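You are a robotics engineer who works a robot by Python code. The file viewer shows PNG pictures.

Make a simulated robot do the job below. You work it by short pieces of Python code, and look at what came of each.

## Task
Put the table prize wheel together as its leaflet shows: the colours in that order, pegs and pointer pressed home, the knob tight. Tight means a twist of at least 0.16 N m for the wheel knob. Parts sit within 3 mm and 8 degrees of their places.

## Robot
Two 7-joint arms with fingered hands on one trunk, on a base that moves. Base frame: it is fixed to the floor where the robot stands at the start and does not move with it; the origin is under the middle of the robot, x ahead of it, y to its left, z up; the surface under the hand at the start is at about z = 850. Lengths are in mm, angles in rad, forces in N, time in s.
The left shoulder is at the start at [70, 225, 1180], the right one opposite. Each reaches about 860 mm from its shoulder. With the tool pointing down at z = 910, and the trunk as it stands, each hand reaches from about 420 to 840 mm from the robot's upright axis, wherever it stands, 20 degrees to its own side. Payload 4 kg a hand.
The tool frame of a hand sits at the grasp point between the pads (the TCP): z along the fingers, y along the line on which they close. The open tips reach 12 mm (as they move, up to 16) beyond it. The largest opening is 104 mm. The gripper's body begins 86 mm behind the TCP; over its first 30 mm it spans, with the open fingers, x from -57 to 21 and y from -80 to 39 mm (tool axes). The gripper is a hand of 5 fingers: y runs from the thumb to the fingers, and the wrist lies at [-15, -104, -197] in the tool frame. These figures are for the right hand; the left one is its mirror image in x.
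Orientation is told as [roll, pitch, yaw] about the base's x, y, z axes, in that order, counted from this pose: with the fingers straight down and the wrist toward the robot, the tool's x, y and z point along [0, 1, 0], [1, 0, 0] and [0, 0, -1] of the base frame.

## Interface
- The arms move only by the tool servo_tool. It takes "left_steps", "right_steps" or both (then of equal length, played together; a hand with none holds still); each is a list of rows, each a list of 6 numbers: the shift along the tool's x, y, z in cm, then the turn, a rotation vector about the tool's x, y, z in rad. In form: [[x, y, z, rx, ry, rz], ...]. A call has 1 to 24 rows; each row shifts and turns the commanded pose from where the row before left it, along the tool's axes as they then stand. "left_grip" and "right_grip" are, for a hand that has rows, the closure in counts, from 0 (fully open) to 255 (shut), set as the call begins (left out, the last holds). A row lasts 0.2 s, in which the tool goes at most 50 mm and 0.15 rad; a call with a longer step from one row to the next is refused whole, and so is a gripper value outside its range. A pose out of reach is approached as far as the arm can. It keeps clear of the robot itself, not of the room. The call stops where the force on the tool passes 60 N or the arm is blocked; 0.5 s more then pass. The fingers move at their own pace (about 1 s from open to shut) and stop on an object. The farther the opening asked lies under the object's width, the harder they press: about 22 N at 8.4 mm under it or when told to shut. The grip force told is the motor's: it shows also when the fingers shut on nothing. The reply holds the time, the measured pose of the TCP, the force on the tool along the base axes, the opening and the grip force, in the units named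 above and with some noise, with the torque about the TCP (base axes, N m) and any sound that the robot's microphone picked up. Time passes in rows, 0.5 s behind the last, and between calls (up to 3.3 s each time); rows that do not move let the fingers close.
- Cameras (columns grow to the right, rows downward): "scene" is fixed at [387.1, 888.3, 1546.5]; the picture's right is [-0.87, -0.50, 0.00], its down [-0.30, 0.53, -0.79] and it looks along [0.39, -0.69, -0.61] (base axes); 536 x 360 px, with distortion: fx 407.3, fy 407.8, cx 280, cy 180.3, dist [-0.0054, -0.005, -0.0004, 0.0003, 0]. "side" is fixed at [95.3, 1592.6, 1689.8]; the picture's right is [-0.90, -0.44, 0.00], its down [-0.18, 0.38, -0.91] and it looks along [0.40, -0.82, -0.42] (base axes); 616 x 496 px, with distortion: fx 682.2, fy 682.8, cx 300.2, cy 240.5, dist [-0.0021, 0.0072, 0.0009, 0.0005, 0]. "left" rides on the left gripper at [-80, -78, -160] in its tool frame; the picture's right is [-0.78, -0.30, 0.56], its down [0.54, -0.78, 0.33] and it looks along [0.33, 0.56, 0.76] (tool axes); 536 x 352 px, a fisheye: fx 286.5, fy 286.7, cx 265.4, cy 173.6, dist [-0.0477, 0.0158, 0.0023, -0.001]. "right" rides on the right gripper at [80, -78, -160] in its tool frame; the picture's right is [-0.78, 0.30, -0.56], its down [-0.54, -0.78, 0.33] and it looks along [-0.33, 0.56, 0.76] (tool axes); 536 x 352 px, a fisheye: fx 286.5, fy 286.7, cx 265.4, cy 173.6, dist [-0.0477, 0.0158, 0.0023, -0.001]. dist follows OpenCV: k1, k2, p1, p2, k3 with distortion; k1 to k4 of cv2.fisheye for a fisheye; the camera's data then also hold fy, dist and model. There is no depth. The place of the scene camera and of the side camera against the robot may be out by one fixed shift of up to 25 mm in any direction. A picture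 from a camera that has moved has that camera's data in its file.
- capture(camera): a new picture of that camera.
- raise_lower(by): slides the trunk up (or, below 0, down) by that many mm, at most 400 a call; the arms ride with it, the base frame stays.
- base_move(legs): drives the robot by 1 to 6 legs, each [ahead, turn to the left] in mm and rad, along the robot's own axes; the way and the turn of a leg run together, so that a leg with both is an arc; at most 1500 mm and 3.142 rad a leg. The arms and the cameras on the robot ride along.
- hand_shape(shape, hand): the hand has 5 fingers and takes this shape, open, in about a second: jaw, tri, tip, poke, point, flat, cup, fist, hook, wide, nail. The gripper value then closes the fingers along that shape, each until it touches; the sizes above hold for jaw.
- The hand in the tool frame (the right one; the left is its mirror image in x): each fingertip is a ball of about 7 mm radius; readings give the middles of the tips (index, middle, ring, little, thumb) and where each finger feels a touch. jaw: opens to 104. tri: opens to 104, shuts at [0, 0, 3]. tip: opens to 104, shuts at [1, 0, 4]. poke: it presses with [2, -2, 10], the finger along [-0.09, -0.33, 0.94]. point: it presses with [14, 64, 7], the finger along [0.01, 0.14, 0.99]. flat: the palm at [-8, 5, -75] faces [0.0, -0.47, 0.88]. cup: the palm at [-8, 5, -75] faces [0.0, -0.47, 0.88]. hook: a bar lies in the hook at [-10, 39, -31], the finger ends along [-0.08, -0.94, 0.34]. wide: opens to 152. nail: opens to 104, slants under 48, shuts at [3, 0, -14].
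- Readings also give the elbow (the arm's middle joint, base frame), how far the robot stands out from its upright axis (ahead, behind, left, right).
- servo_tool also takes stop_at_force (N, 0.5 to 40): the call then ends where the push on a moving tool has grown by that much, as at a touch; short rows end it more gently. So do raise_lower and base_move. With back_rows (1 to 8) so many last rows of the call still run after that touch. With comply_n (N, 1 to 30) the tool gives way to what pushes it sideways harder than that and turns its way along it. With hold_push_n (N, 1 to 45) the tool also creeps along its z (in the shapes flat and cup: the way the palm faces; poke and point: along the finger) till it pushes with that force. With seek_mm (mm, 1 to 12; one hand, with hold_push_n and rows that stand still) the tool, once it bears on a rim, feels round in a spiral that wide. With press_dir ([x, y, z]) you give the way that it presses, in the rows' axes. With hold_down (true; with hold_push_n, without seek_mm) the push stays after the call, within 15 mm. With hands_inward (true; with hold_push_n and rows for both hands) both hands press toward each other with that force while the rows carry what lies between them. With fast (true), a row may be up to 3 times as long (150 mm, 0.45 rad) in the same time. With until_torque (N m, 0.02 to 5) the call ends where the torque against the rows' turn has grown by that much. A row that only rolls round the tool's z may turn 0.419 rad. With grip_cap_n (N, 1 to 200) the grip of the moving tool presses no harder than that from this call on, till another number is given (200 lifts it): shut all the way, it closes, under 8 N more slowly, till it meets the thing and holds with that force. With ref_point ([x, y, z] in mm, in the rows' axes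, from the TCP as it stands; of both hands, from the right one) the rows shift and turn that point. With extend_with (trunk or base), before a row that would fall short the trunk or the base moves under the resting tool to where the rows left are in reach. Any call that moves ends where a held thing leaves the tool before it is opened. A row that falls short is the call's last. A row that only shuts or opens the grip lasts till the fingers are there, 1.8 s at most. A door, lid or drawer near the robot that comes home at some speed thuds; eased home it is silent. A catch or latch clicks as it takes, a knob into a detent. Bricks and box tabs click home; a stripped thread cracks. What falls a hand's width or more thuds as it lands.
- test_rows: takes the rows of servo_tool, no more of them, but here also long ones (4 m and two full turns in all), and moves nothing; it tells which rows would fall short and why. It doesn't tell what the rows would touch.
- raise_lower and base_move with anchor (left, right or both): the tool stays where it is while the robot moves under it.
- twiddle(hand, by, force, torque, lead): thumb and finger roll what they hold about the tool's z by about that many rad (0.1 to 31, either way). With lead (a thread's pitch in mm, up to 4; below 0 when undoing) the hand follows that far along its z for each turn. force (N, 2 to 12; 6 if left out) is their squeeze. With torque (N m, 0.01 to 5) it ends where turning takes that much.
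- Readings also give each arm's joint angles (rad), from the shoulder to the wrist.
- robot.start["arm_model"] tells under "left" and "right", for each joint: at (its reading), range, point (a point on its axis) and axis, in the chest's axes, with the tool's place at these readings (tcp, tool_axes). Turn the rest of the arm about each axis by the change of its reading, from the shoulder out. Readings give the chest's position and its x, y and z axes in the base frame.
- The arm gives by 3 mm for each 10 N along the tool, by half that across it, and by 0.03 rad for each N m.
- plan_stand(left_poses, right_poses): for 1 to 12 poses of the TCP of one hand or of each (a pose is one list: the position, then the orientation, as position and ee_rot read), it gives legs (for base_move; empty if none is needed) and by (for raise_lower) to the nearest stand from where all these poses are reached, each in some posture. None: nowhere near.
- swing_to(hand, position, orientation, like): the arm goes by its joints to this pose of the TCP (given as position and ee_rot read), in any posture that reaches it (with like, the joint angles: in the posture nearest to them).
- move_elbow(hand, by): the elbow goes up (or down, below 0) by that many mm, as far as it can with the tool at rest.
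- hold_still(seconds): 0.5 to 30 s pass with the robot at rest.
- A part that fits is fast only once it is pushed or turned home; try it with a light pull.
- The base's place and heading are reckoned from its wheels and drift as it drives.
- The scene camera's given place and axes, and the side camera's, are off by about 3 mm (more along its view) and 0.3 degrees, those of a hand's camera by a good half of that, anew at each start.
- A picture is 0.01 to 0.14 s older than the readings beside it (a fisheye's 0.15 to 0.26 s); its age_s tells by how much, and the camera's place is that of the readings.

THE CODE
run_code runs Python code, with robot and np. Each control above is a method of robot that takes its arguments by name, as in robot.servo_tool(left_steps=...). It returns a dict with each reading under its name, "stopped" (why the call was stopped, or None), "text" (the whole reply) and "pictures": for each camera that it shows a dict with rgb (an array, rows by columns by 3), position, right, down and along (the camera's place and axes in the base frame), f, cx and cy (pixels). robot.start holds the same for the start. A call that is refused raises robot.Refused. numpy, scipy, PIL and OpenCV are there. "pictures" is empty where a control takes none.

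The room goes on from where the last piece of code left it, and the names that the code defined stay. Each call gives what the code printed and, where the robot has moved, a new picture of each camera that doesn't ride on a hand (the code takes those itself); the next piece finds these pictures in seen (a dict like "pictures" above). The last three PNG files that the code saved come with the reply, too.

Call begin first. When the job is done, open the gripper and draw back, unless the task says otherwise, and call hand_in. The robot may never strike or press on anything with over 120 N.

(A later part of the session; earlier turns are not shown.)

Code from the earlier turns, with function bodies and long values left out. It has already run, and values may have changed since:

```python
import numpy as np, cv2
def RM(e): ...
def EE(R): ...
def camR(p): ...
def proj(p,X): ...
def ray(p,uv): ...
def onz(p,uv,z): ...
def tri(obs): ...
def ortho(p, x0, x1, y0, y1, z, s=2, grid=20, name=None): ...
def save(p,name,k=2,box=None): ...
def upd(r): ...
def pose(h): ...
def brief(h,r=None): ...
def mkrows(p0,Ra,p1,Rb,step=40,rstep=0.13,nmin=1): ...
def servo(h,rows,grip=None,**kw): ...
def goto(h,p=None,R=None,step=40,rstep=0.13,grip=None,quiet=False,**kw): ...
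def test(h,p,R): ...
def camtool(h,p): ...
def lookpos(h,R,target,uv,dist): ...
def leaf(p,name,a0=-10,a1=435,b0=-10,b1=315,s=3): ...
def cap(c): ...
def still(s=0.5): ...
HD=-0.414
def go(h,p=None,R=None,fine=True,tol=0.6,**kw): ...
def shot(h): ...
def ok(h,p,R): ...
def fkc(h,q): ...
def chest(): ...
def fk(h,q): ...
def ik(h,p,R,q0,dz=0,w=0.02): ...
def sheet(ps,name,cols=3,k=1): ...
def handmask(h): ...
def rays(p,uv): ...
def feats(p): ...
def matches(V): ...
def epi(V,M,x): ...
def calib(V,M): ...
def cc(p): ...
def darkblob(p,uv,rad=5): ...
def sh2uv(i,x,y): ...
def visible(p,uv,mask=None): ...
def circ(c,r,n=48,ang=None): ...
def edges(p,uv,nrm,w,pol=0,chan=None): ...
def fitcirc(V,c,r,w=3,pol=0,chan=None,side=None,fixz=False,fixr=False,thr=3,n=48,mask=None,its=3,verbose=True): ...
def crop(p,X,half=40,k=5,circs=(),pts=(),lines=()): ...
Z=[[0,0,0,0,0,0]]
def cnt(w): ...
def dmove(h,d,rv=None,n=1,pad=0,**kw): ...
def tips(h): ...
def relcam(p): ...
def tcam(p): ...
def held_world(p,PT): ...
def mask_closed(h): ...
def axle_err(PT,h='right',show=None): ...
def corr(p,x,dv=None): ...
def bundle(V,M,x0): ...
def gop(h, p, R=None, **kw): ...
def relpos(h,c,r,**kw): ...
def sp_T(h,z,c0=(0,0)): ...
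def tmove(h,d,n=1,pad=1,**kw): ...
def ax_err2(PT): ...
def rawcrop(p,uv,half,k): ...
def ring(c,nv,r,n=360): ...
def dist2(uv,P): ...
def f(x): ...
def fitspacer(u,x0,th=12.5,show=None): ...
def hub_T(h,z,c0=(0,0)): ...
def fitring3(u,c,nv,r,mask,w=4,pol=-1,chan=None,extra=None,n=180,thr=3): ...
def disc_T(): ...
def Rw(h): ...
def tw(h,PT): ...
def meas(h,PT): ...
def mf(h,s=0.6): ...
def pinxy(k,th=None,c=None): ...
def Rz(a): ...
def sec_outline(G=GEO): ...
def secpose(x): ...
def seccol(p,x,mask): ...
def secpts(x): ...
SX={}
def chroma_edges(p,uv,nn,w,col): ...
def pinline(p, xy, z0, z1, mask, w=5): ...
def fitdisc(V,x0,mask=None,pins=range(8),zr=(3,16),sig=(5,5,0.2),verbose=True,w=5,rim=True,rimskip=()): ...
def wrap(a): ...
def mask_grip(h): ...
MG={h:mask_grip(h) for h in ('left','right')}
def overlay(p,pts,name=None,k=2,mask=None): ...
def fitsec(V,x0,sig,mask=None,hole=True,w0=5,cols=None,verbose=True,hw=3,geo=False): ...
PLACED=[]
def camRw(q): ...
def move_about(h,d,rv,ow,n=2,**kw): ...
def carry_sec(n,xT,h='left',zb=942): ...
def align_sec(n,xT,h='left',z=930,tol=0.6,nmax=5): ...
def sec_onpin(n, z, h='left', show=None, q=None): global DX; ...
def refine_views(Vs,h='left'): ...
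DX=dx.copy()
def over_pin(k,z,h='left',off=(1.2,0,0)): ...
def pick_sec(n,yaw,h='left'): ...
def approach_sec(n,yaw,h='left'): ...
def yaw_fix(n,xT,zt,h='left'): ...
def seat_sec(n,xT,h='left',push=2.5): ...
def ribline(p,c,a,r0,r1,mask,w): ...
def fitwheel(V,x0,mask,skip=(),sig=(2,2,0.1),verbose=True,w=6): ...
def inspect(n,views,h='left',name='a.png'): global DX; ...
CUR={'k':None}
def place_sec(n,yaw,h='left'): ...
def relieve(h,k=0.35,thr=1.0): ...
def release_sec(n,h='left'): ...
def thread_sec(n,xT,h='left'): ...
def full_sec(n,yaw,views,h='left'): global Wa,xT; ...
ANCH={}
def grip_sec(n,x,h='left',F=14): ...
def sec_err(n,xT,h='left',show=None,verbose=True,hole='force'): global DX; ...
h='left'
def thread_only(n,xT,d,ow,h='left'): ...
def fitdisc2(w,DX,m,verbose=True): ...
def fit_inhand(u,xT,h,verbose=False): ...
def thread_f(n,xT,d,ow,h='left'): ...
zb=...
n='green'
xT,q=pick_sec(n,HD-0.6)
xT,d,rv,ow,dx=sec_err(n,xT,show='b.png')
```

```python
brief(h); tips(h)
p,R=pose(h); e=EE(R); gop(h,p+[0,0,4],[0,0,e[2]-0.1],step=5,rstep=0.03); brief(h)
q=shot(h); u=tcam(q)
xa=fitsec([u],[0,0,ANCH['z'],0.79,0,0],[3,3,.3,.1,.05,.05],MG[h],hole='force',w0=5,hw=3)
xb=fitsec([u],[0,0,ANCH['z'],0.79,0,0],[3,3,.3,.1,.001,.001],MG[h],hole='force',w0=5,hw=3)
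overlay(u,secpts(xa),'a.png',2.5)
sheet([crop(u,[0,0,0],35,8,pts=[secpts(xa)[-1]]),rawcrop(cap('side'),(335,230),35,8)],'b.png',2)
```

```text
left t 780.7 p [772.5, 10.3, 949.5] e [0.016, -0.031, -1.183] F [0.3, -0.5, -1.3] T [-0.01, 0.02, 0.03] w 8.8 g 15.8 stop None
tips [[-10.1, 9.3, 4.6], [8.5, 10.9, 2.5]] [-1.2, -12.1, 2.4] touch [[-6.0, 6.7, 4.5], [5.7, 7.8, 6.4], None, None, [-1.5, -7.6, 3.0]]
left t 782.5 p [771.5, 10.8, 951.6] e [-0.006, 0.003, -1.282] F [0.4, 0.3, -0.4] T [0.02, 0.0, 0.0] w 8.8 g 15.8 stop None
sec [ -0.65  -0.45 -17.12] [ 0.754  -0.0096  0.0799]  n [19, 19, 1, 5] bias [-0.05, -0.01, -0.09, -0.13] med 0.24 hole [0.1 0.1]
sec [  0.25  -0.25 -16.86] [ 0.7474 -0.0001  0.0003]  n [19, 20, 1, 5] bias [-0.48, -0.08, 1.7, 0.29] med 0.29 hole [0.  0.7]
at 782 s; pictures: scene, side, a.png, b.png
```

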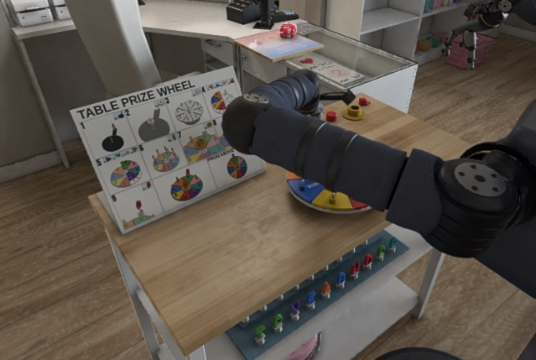

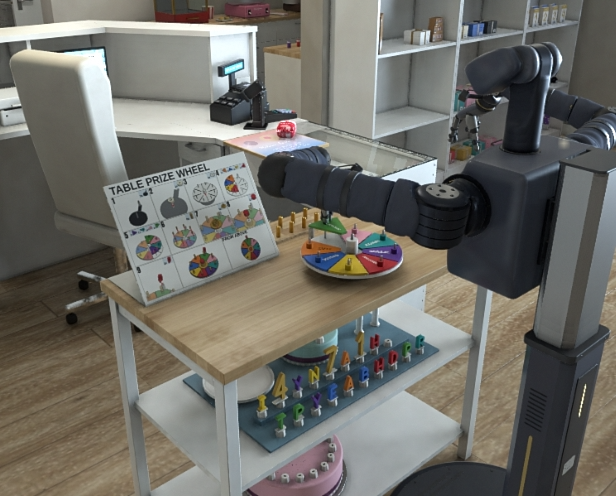

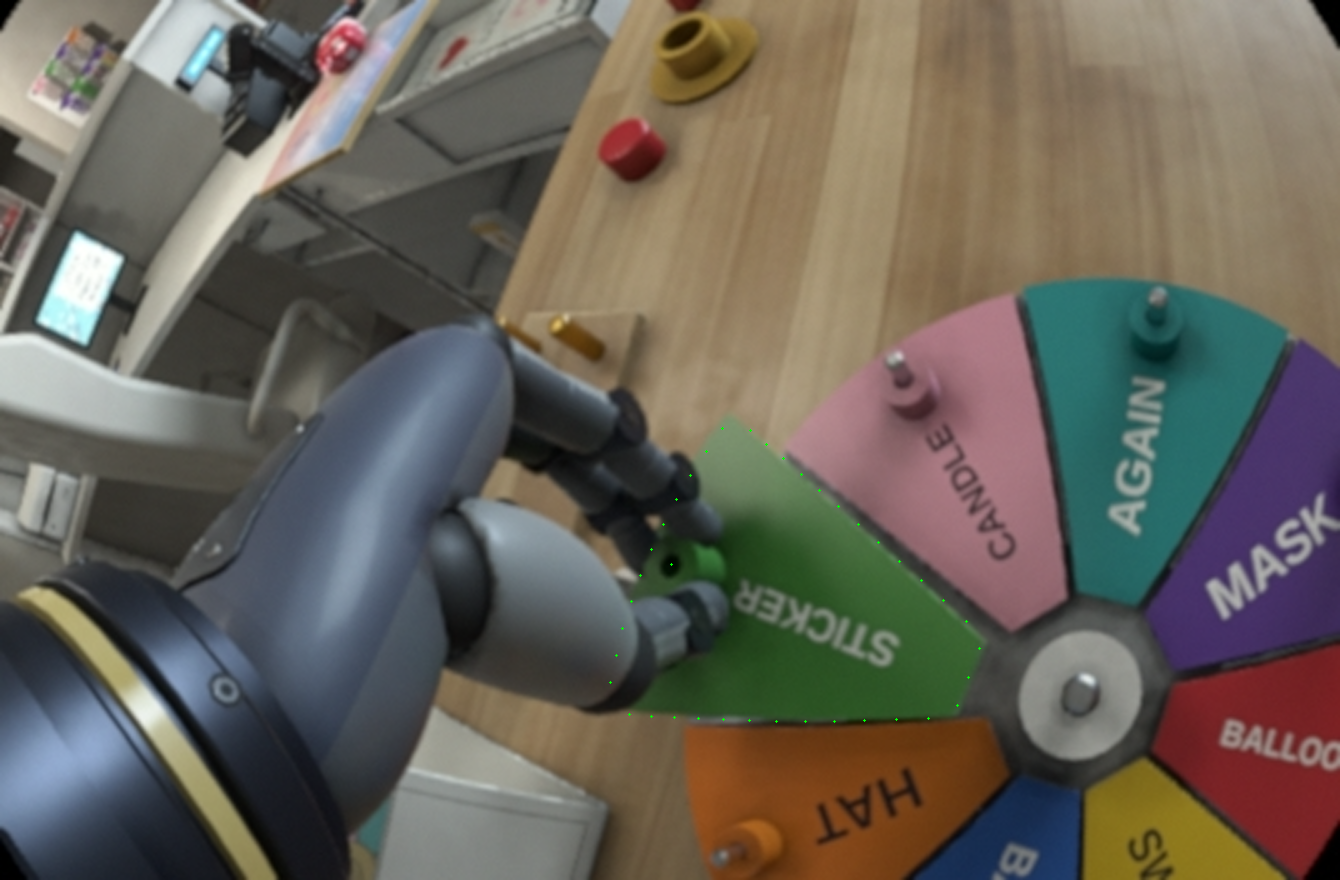

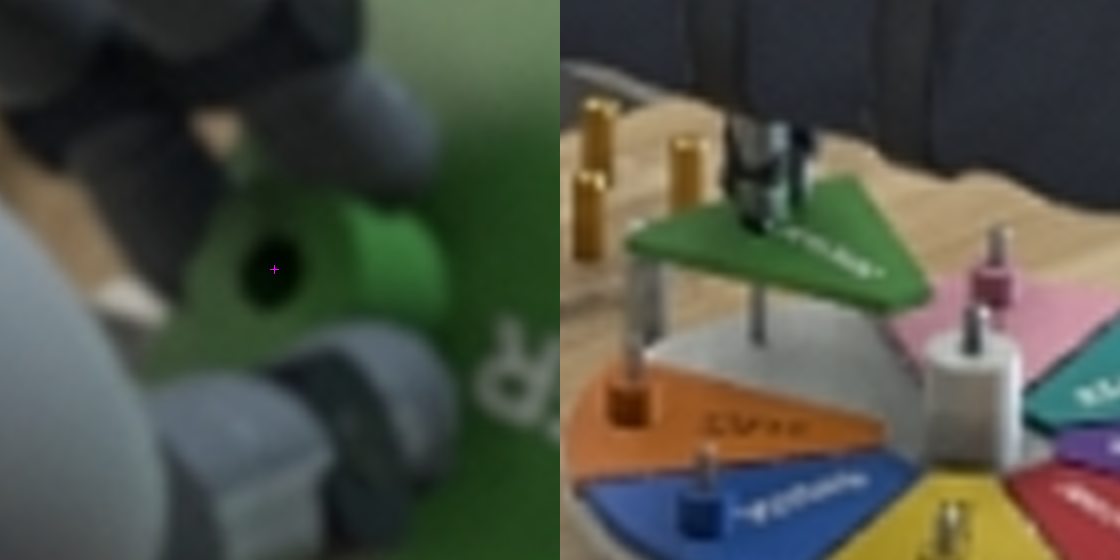

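```python
ANCH['z']=-17.2; TILT=np.array([-0.005,0.05])
def fit_inhand(u,xT,h,verbose=False):
    x0=np.array(xT,float); x0[2]=ANCH['z']; x0[4:]=TILT
    return fitsec([u],x0,[3,3,.15,.1,.0005,.0005],MG[h],hole='force',verbose=verbose,w0=5,hw=4)
xT=xa.copy()
xT,d,rv,ow=align_sec(n,xT,h,z=931)
xT,zb=thread_f(n,xT,d,ow)
if zb<914:
    relieve(h); yaw_fix(n,xT,900,h); x,er=sec_onpin(n,900,h,show='a.png'); relieve(h); zb=seat_sec(n,xT,h); x,er=sec_onpin(n,891.3,h,show='b.png')
```

```text
held [771.2  10.3 934.9] d [ 1.45 -1.75] rv [-0.0483 -0.0255  0.034 ] th -0.4981
  held [774.    8.3 931. ] d [-0.64  0.62] rv [-0.0011  0.0009 -0.0023] th -0.4949
  held [774.    9.8 931.3] d [-0.57 -0.74] rv [-0.0013  0.0011  0.0585] th -0.4964
  held [771.6  10.3 933.5] d [ 0.95 -1.58] rv [-0.0022  0.0019  0.0055] th -0.4968
  held [772.7   6.9 929.2] d [0.11 0.9 ] rv [ 0.0021 -0.0068 -0.0137] th -0.5
True [ 0.42 -0.65  1.37] [772.4   7.1 926.9]
True [-0.13  0.    1.34] [773.1   7.3 926.4]
  vis [-1.05  2.6 ]
True [-0.74  0.33 -0.83] [772.3   9.9 924.2]
False [-0.05 -0.2  -0.37] [771.1   9.6 911.3]
  onpin z 909.0 off [-0.8  1.4] yaw err -0.0405 th -0.4983 tcp z 928.6
None [-0.45  0.3  -0.21]
  onpin z 898.2 off [-0.9  1.4] yaw err -0.0068 th -0.5004 tcp z 916.2
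  onpin z 897.1 off [-0.6  1.3] yaw err -0.0067 th -0.4998 tcp z 916.2
None [-1.15  0.86  0.01]
  onpin z 897.8 off [-0.6  0.6] yaw err -0.0034 th -0.4963 tcp z 914.8
pressed zb 894.1 [-2.5, 1.0, 2.1]
  onpin z 896.5 off [-0.6  0.7] yaw err 0.0112 th -0.4956 tcp z 911.4
wiggle 0.04 zb 894.2 [-1.4, 1.3, 2.9] [0.05, 0.06, 0.03]
  onpin z 893.0 off [-0.   1.4] yaw err 0.0037 th -0.4946 tcp z 911.4
wiggle -0.08 zb 894.6 [0.0, -0.1, 2.2] [0.04, 0.02, 0.03]
  onpin z 892.5 off [0.4 1.3] yaw err 0.0109 th -0.4982 tcp z 911.8
wiggle 0.04 zb 894.3 [-1.4, 0.1, 2.3] [0.03, 0.03, -0.01]
  onpin z 893.4 off [-0.1  1.4] yaw err 0.0143 th -0.4917 tcp z 911.5
  onpin z 892.7 off [-0.   1.6] yaw err 0.0131 th -0.4923 tcp z 911.5
at 817 s; pictures: scene, side, a.png, b.png
```

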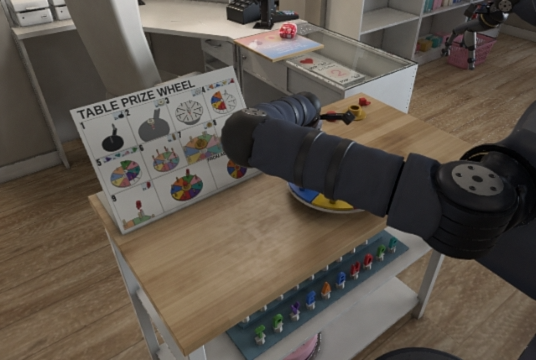

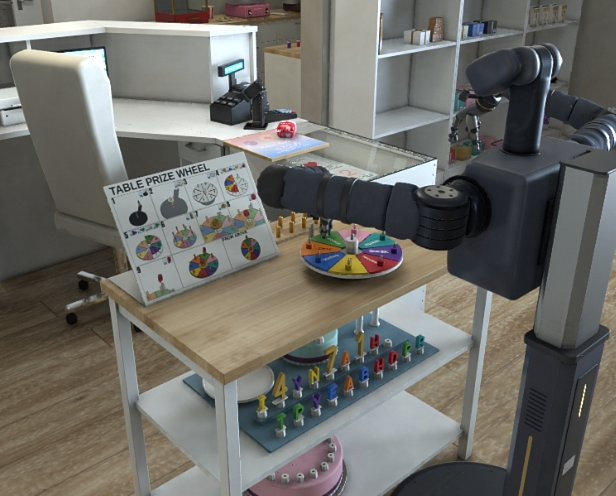

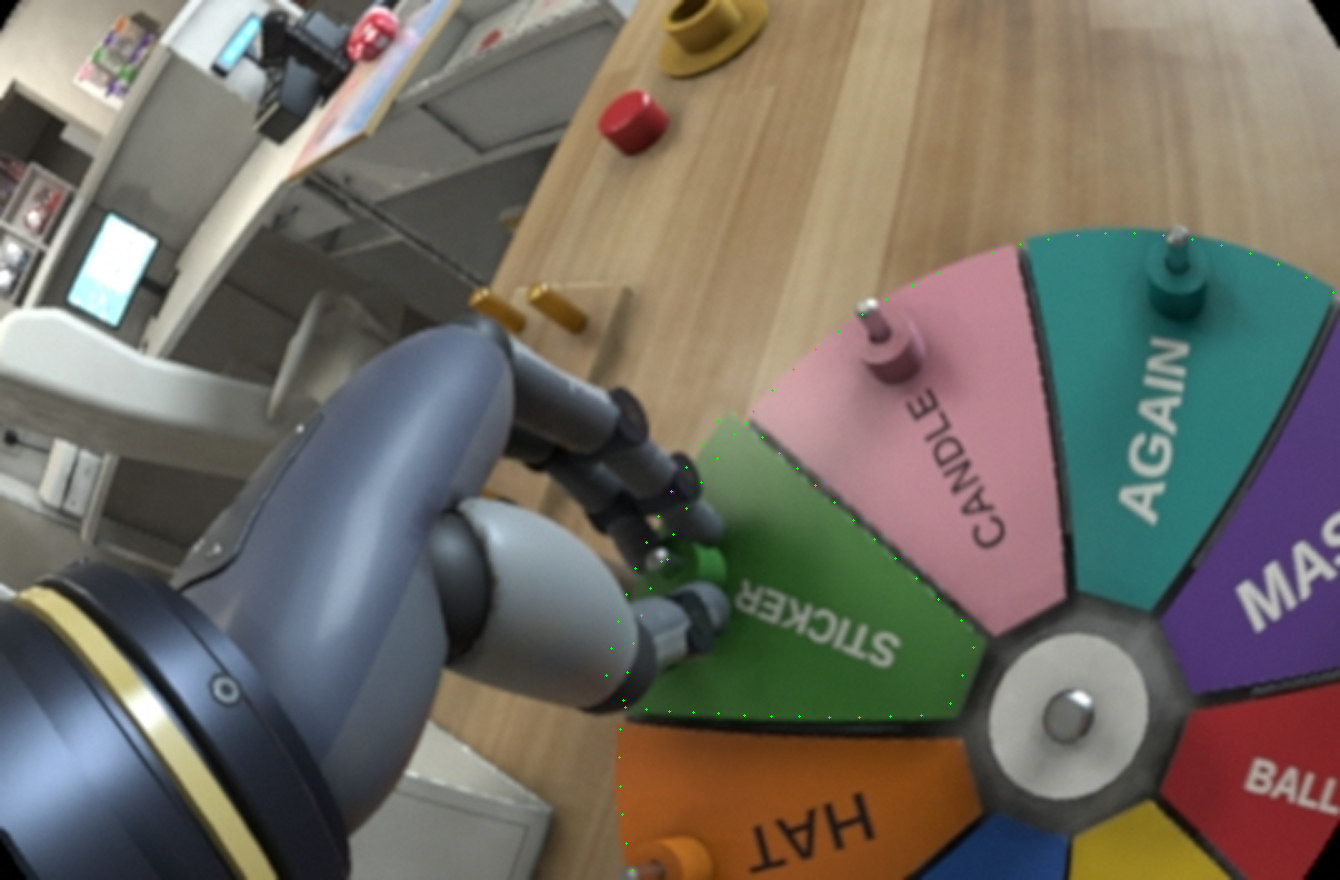

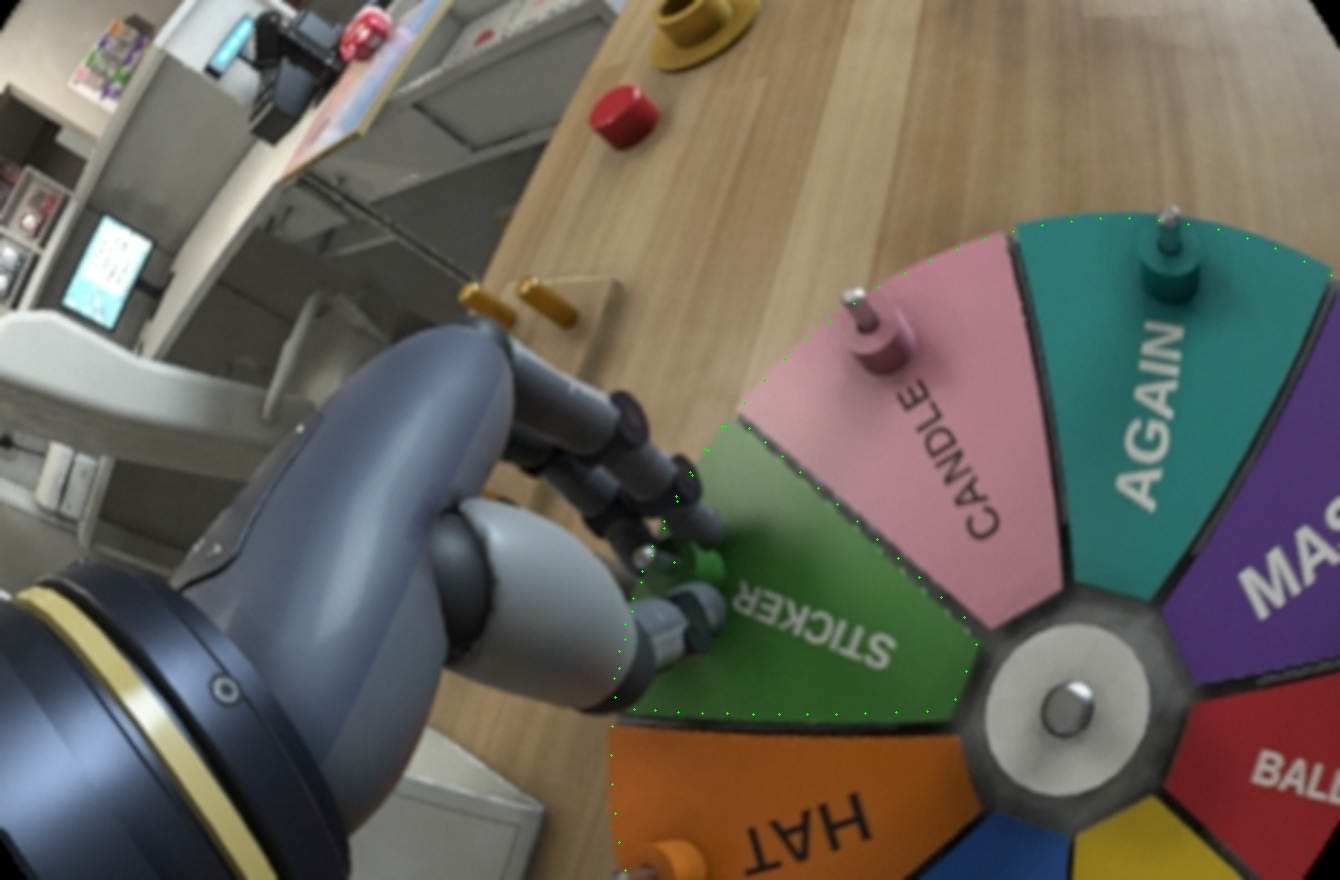

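```python
import inspect as _insp
brief('left'); brief('right')
release_sec('green')
brief('left')
print(PLACED, DX)
```

```text
left t 816.8 p [771.4, 10.4, 912.5] e [0.01, -0.05, -1.247] F [-1.4, 0.1, 2.3] T [0.03, 0.03, -0.01] w 8.5 g 16.6 stop None
right t 816.8 p [502.2, -423.0, 1079.5] e [0.001, 0.001, -0.71] F [0.3, -0.7, 0.4] T [0.07, -0.02, -0.04] w 98.2 g 0.1 stop None
left t 820.6 p [773.2, 8.9, 980.0] e [0.011, -0.053, -1.247] F [0.4, 0.4, 0.8] T [-0.02, -0.01, -0.03] w 31.3 g 0.1 stop None
[1, 2, 3, 4, 5, 6, 7, 0] [673.77736774  62.35793115  -0.49228435]
at 821 s; pictures: scene, side
```

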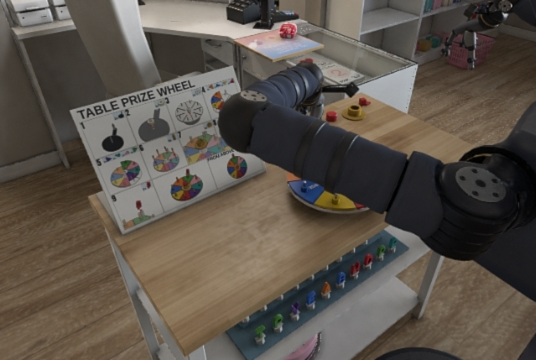

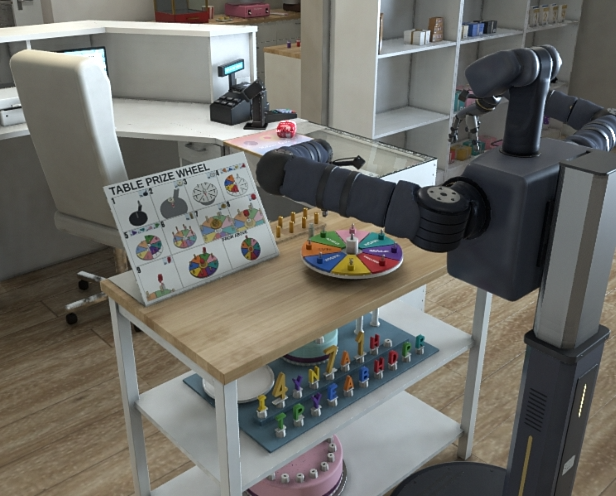

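```python
q=shot('left'); save(q,'a.png',2)
```

```text
at 821 s; pictures: a.png
```

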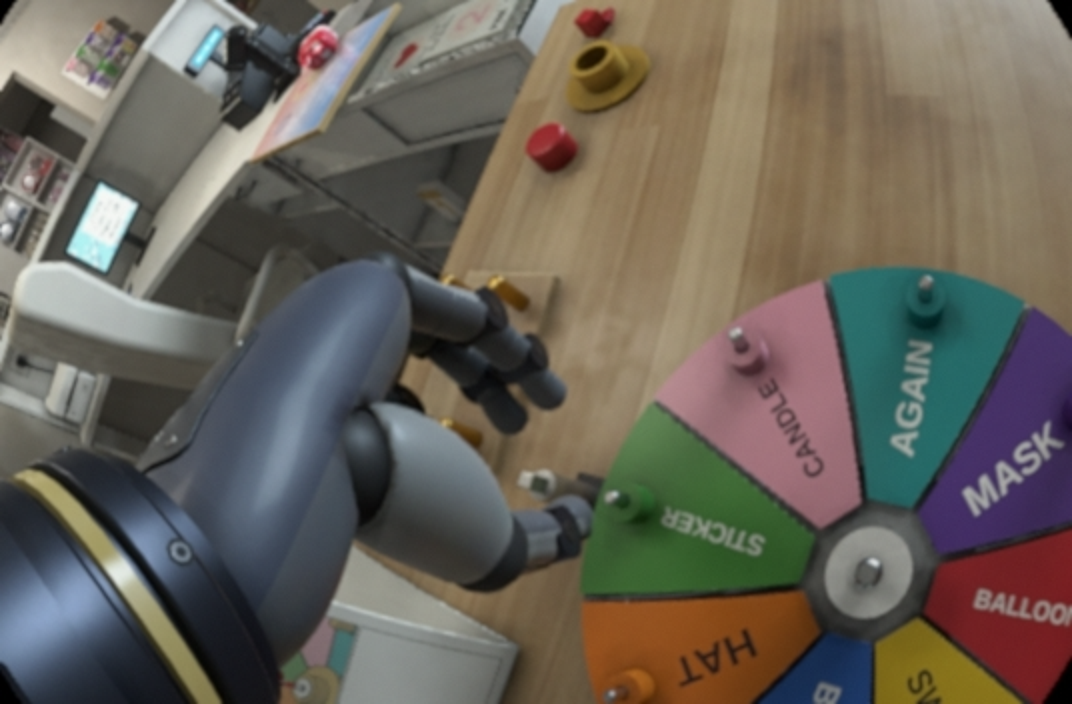

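```python
h='left'
gop(h,[760,30,1000],[0,0,-1.25])
def campose(h,camxy,yaw,z):
    R=RM([0,0,yaw]); c=np.array([-80 if h=='left' else 80,-78,-160.]); o=R@c
    return [camxy[0]-o[0],camxy[1]-o[1],z]
Va=[shot(h)]
for p,yaw in [([740,60,985],-0.9),([700,110,985],-0.4),([660,130,985],0.0)]:
    o,t=ok(h,p,RM([0,0,yaw])); print(o,t[:80])
    if o: gop(h,p,[0,0,yaw]); Va.append(shot(h))
Wa=refine_views(Va,h)
for w in Wa: fitwheel([w],DX,MG[h])
sheet([ortho(w,674-150,674+150,63-150,63+150,895.5,2.2,0) for w in Wa],'a.png',2)
```

```text
True every row is in reach
left fingertips at the last pose, as now bent (base frame)
True every row is in reach
left fingertips at the last pose, as now bent (base frame)
True every row is in reach
left fingertips at the last pose, as now bent (base frame)
wheel [674.2306  62.1843  -0.4369] rim 0 pins [] ribs [] sec [(0, 28, 0.22), (1, 19, 0.47), (2, 10, 0.19), (3, 10, 0.91), (4, 32, 0.41), (5, 39, 0.6), (6, 50, 0.37), (7, 35, 0.06)]
wheel [674.0289  62.0301  -0.4385] rim 0 pins [] ribs [] sec [(0, 25, 0.22), (1, 7, 1.31), (2, 22, 0.21), (4, 31, 0.2), (5, 45, 0.47), (6, 41, 0.45), (7, 35, 0.14)]
wheel [674.4144  62.3433  -0.4343] rim 0 pins [] ribs [] sec [(0, 51, 0.53), (1, 29, 0.31), (2, 28, 0.38), (3, 34, 0.4), (4, 32, 0.17), (5, 47, 1.05), (6, 51, 0.57), (7, 46, 0.13)]
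wheel [674.7532  62.5626  -0.4336] rim 0 pins [] ribs [] sec [(0, 50, 0.42), (1, 46, 0.42), (2, 14, 0.3), (3, 31, 0.4), (4, 52, 0.26), (5, 43, 1.6), (6, 52, 0.56), (7, 50, 0.28)]
at 827 s; pictures: scene, side, a.png
```

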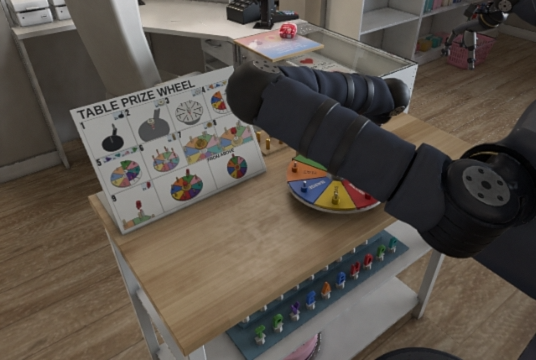

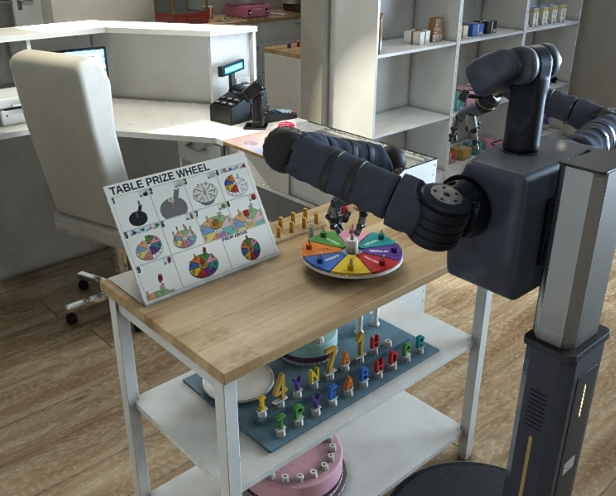

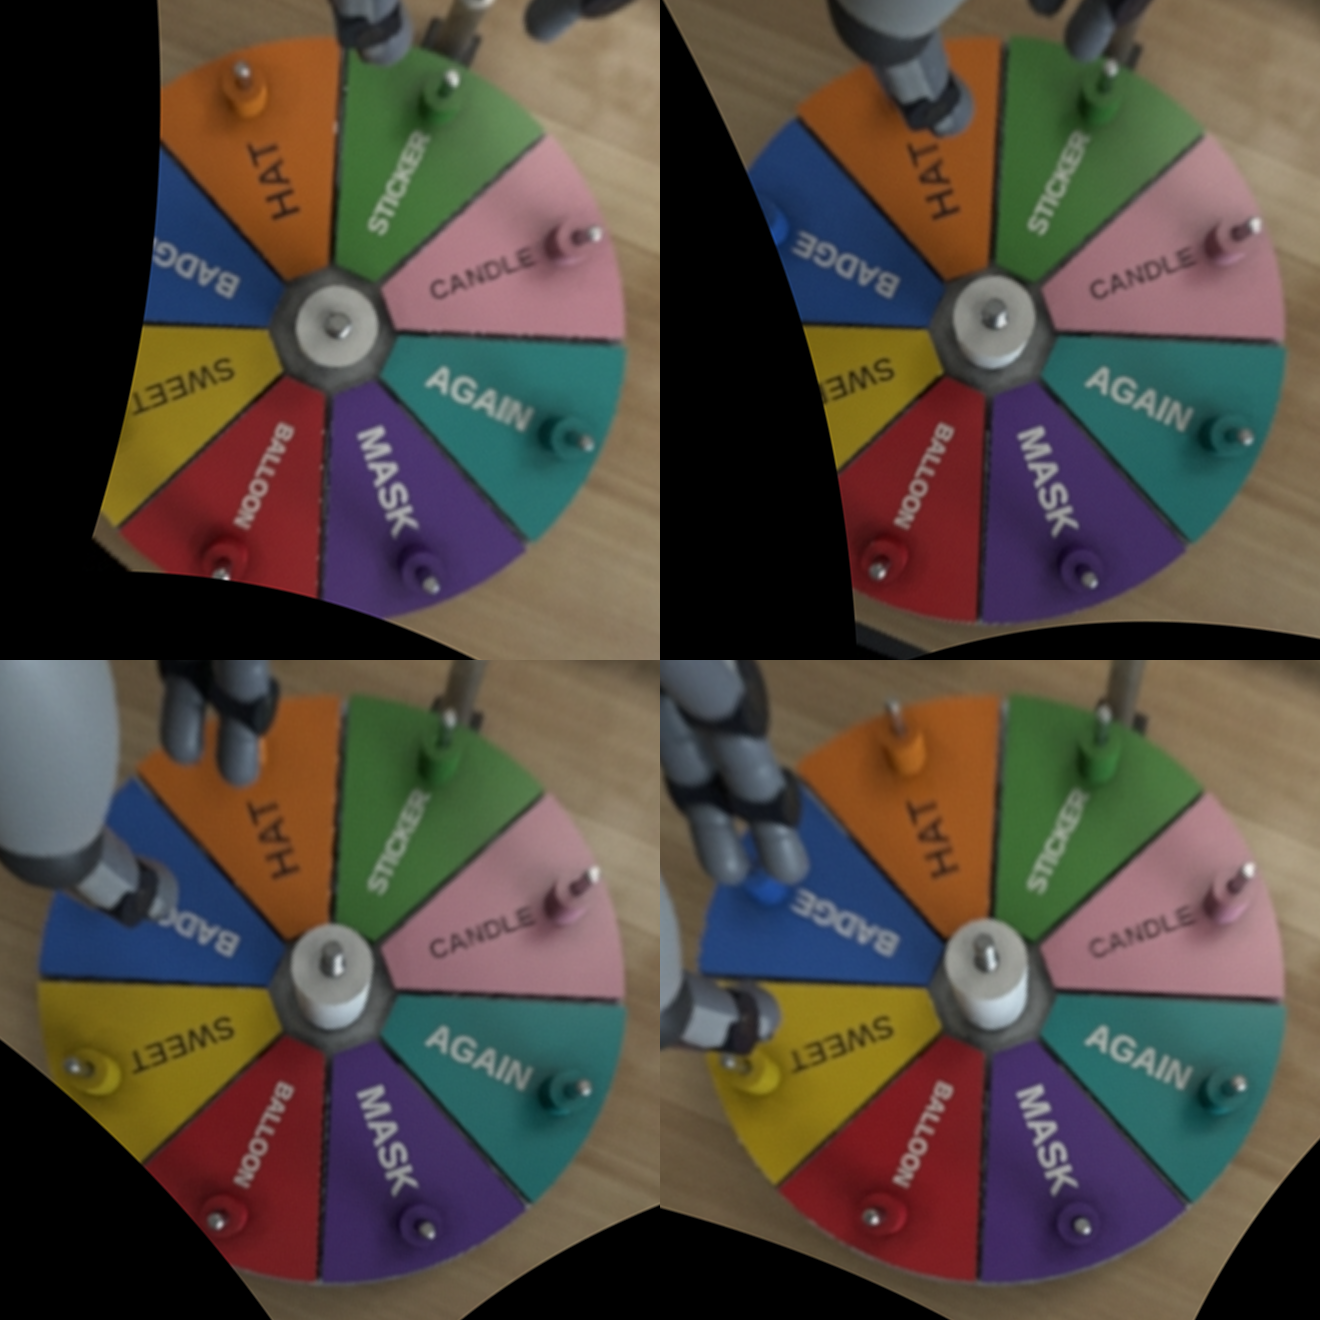

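```python
DX=np.array([674.3,62.3,-0.435])
h='left'
Vp=[]
for p,yaw in [([790,20,985],-0.9),([840,-20,975],-1.0),([860,-40,965],-1.4),([820,-70,965],-0.7)]:
    o,t=ok(h,p,RM([0,0,yaw])); print(o,t[:150])
    if o: gop(h,p,[0,0,yaw]); Vp.append(shot(h))
sheet(Vp,'a.png',2,1.5)
```

```text
True every row is in reach
left fingertips at the last pose, as now bent (base frame): [[798.0, -3.0, 978.0], [812.0, 8.0, 978.0], [806.0, 41.0, 1037.0], [
True every row is in reach
left fingertips at the last pose, as now bent (base frame): [[846.0, -45.0, 971.0], [861.0, -35.0, 971.0], [858.0, -1.0, 1030.0]
True every row is in reach
left fingertips at the last pose, as now bent (base frame): [[856.0, -65.0, 962.0], [874.0, -62.0, 962.0], [884.0, -30.0, 1021.0
True every row is in reach
left fingertips at the last pose, as now bent (base frame): [[832.0, -92.0, 963.0], [844.0, -78.0, 963.0], [831.0, -46.0, 1021.0
at 835 s; pictures: scene, side, a.png
```

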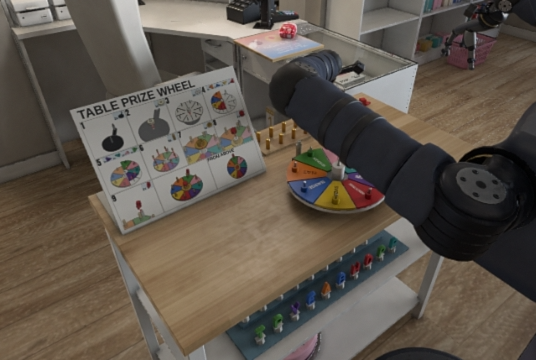

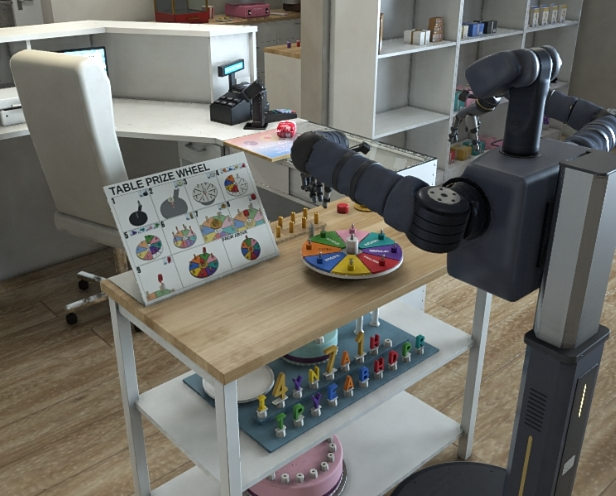

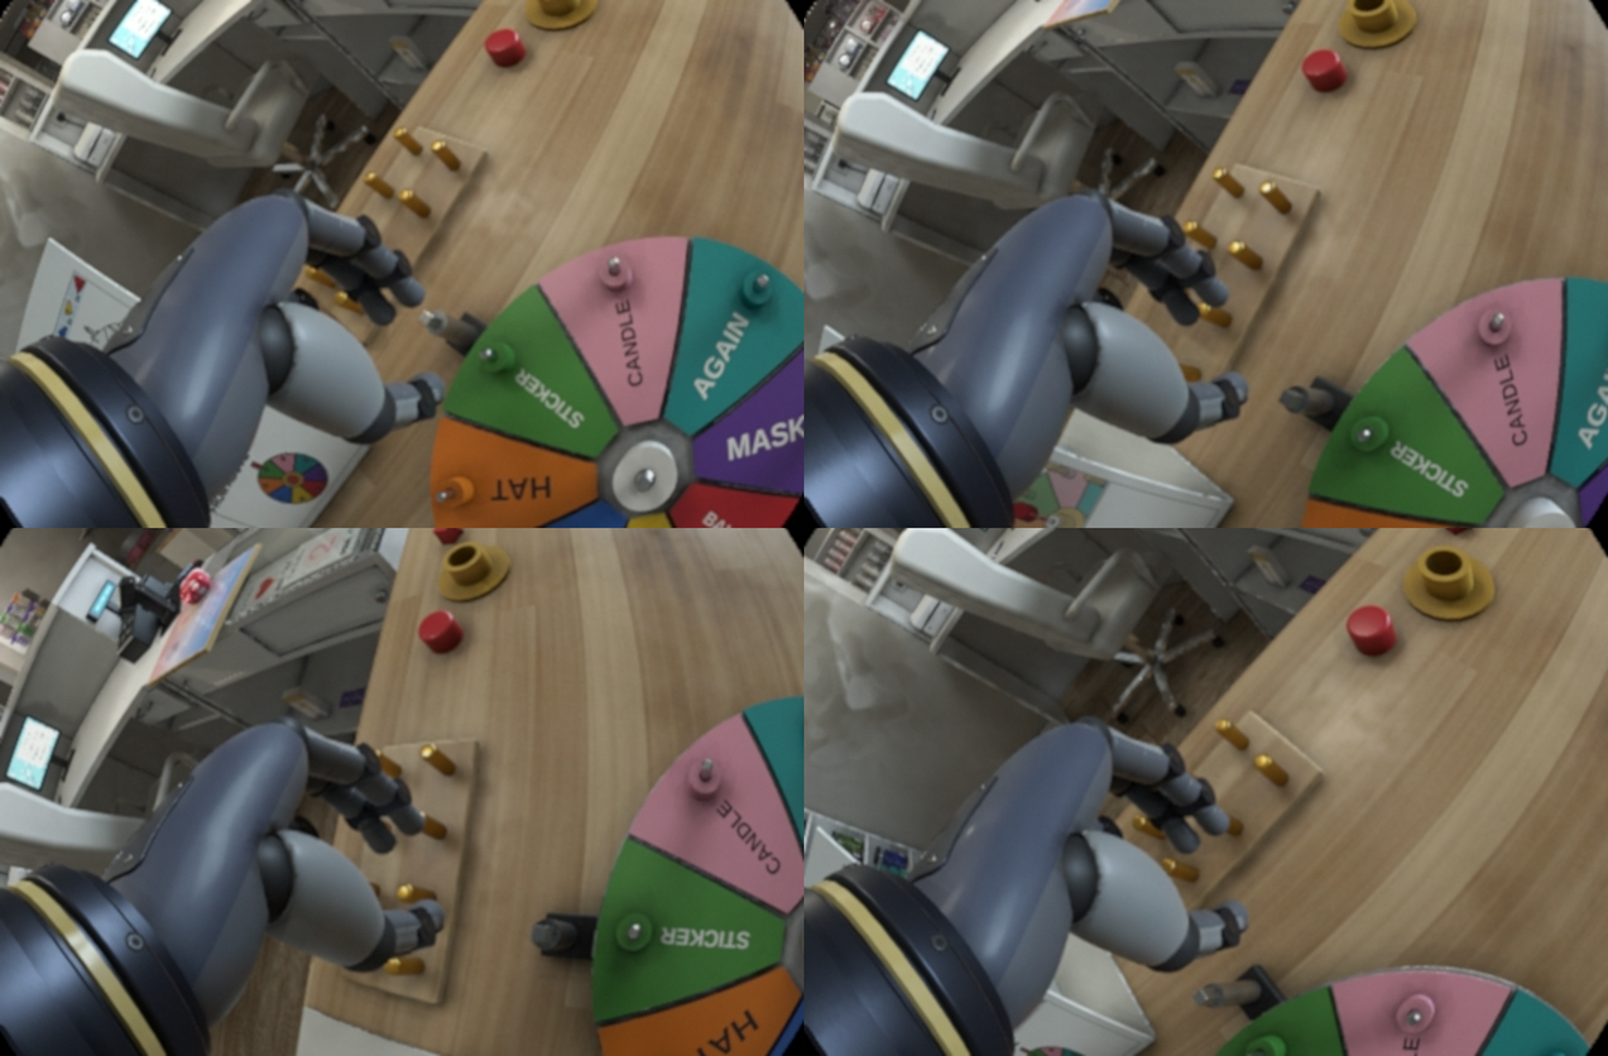

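```python
gop('left',[740,60,1030],[0,0,-0.7]); gop('left',[590,370,1060],[0,0,-0.3])
h='right'
gop(h,[680,-300,1030],[0,0,-0.4])
Vr=[]
for p,yaw in [([800,-200,970],-0.2),([830,-150,965],-0.4),([860,-150,950],0.2),([880,-110,960],0.3),([850,-90,965],-0.5)]:
    o,t=ok(h,p,RM([0,0,yaw])); print(o,t[:150])
    if o: gop(h,p,[0,0,yaw]); Vr.append(shot(h))
sheet(Vr,'a.png',2,1.5)
```

```text
True every row is in reach
right fingertips at the last pose, as now bent (base frame): [[859.0, -202.0, 968.0], [856.0, -220.0, 967.0], [788.0, -222.0, 10
True every row is in reach
right fingertips at the last pose, as now bent (base frame): [[887.0, -164.0, 961.0], [881.0, -181.0, 960.0], [814.0, -170.0, 10
True every row is in reach
right fingertips at the last pose, as now bent (base frame): [[914.0, -130.0, 947.0], [918.0, -147.0, 946.0], [857.0, -176.0, 10
True every row is in reach
right fingertips at the last pose, as now bent (base frame): [[933.0, -85.0, 956.0], [940.0, -102.0, 955.0], [881.0, -137.0, 101
True every row is in reach
right fingertips at the last pose, as now bent (base frame): [[904.0, -111.0, 961.0], [896.0, -127.0, 960.0], [831.0, -110.0, 10
at 850 s; pictures: scene, side, a.png
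```

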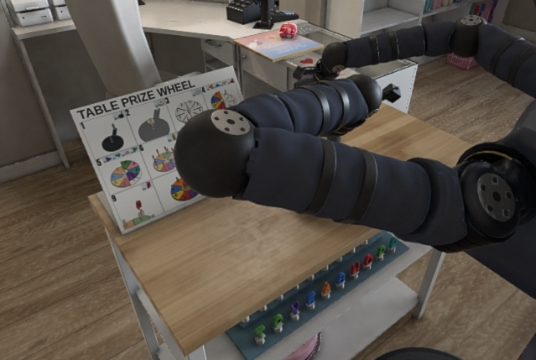

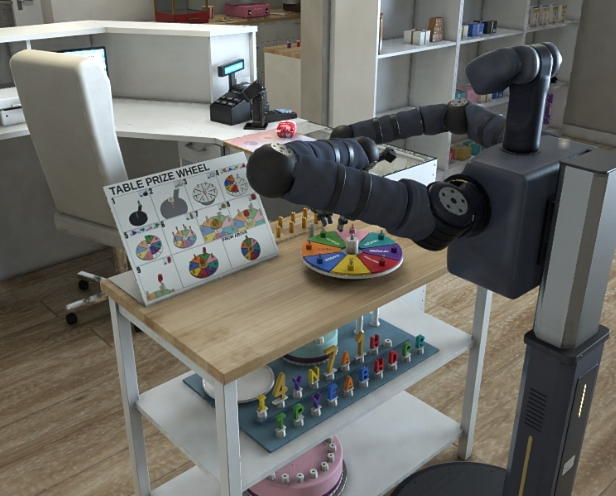

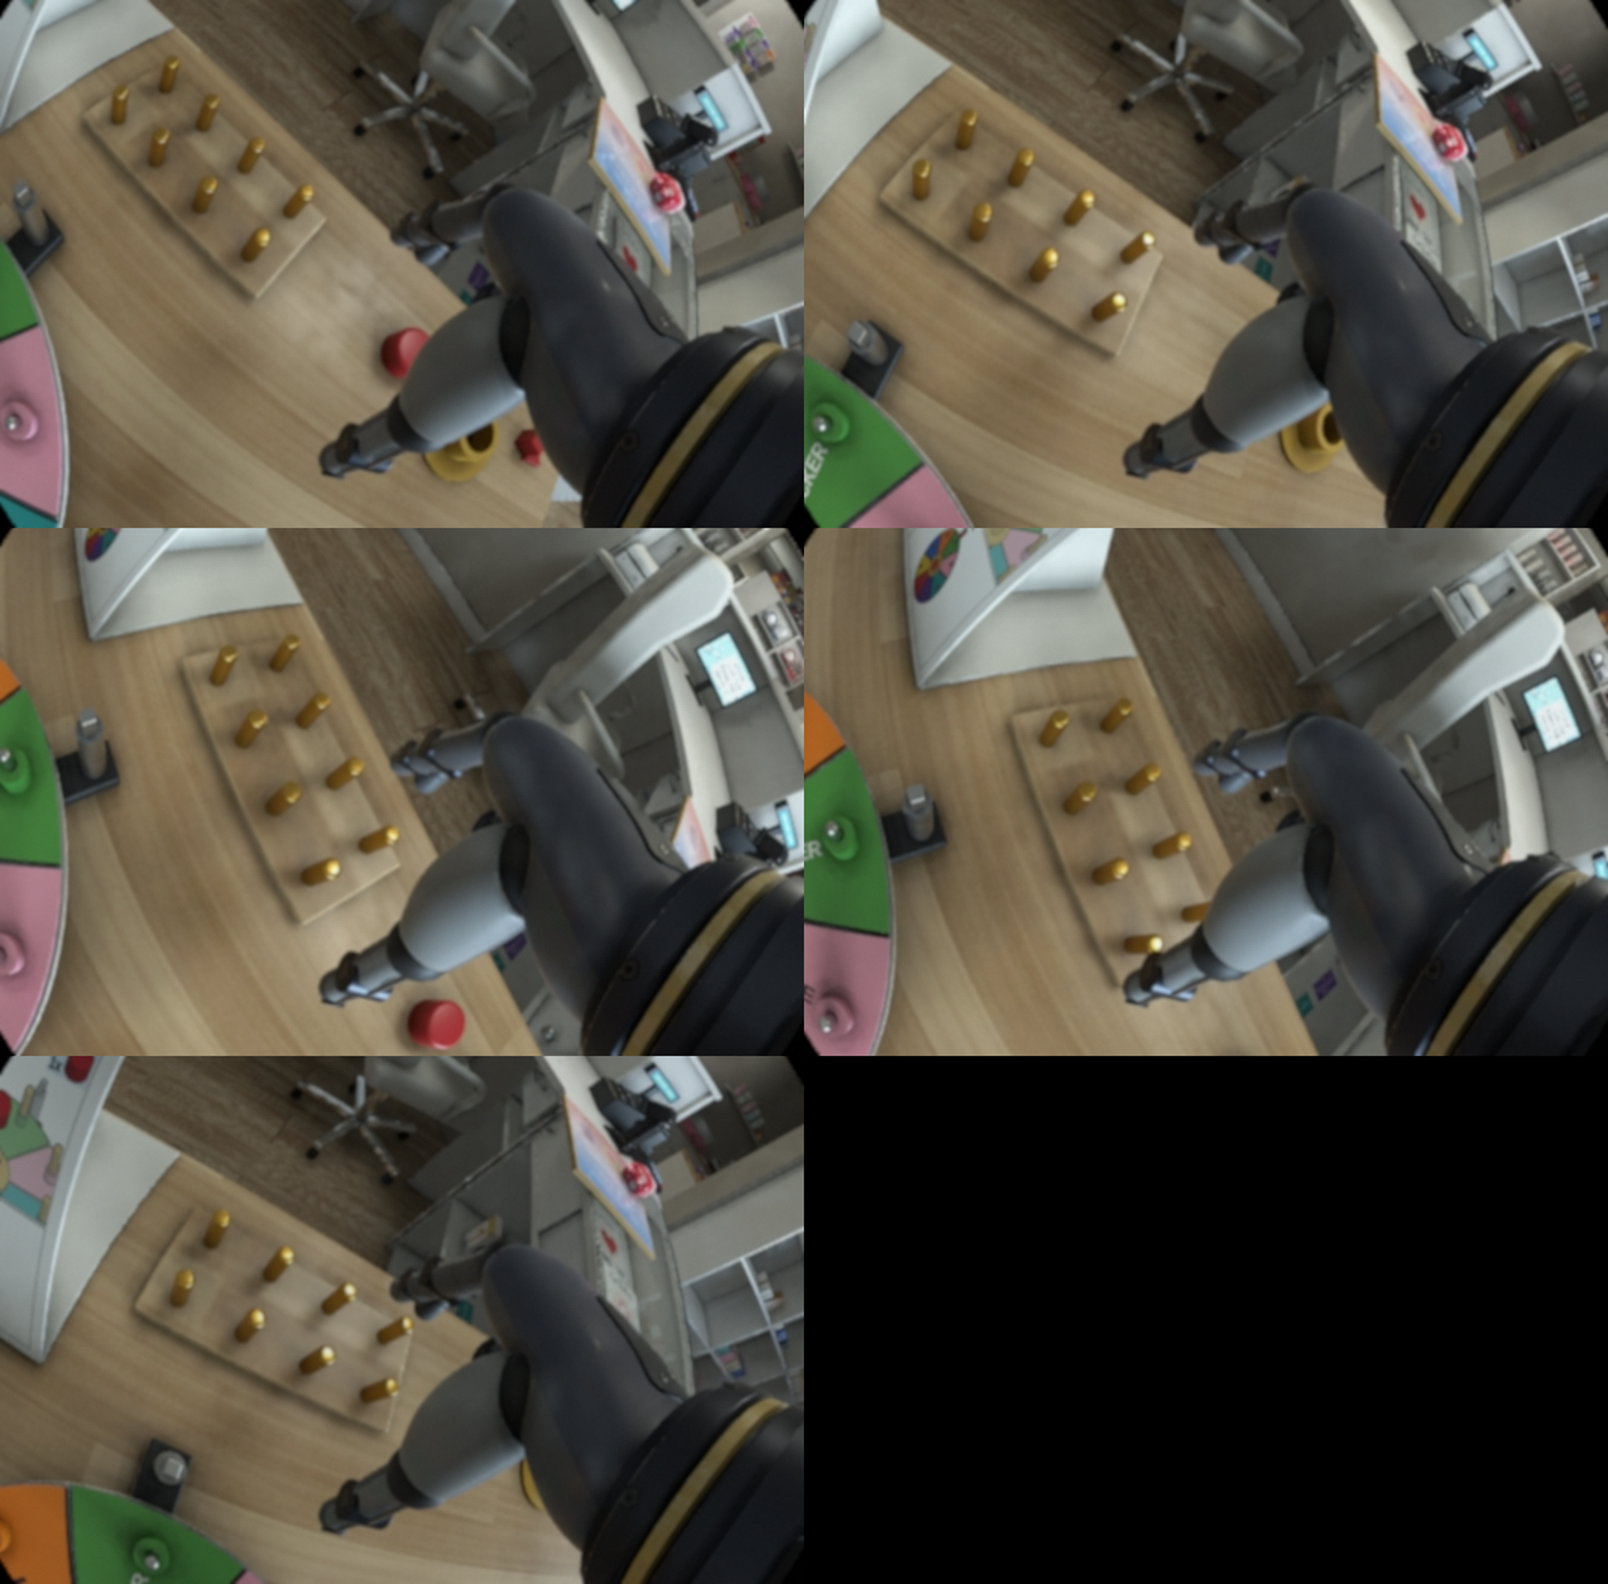

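```python
Wr=refine_views(Vr,'right')
# rough: peg centres in views 2 and 4 (sheet coords/1.5)
c2=np.array([(224,665),(251,728),(283,797),(320,872),(285,652),(313,710),(345,772),(379,838)])/1.5-[0,352]
c4=np.array([(182,1287),(250,1325),(317,1360),(379,1391),(217,1228),(279,1263),(339,1298),(395,1330)])/1.5-[0,704]
c0=np.array([(120,106),(159,147),(205,194),(256,244),(169,74),(208,113),(251,155),(298,201)])/1.5
PG=[]
for a,b,c in zip(c2,c4,c0):
    X,e=tri([(Wr[2],a),(Wr[4],b),(Wr[0],c)]); PG.append(X); print(X.round(1),np.abs(e).max())
PG=np.array(PG)
sheet([crop(w,PG[k],24,7) for k in (2,3,7) for w in Wr],'a.png',5)
```

```text
[927.   -8.1 873.5] 1.2
[906.6 -54.  875.2] 0.8
[886.9 -99.5 875.8] 1.2
[ 867.  -145.4  875.6] 0.7
[971.7 -27.7 876. ] 0.7
[952.9 -73.8 874.8] 0.7
[ 932.8 -119.   875.9] 1.0
[ 913.2 -164.8  875.6] 1.0
at 850 s; pictures: a.png
```

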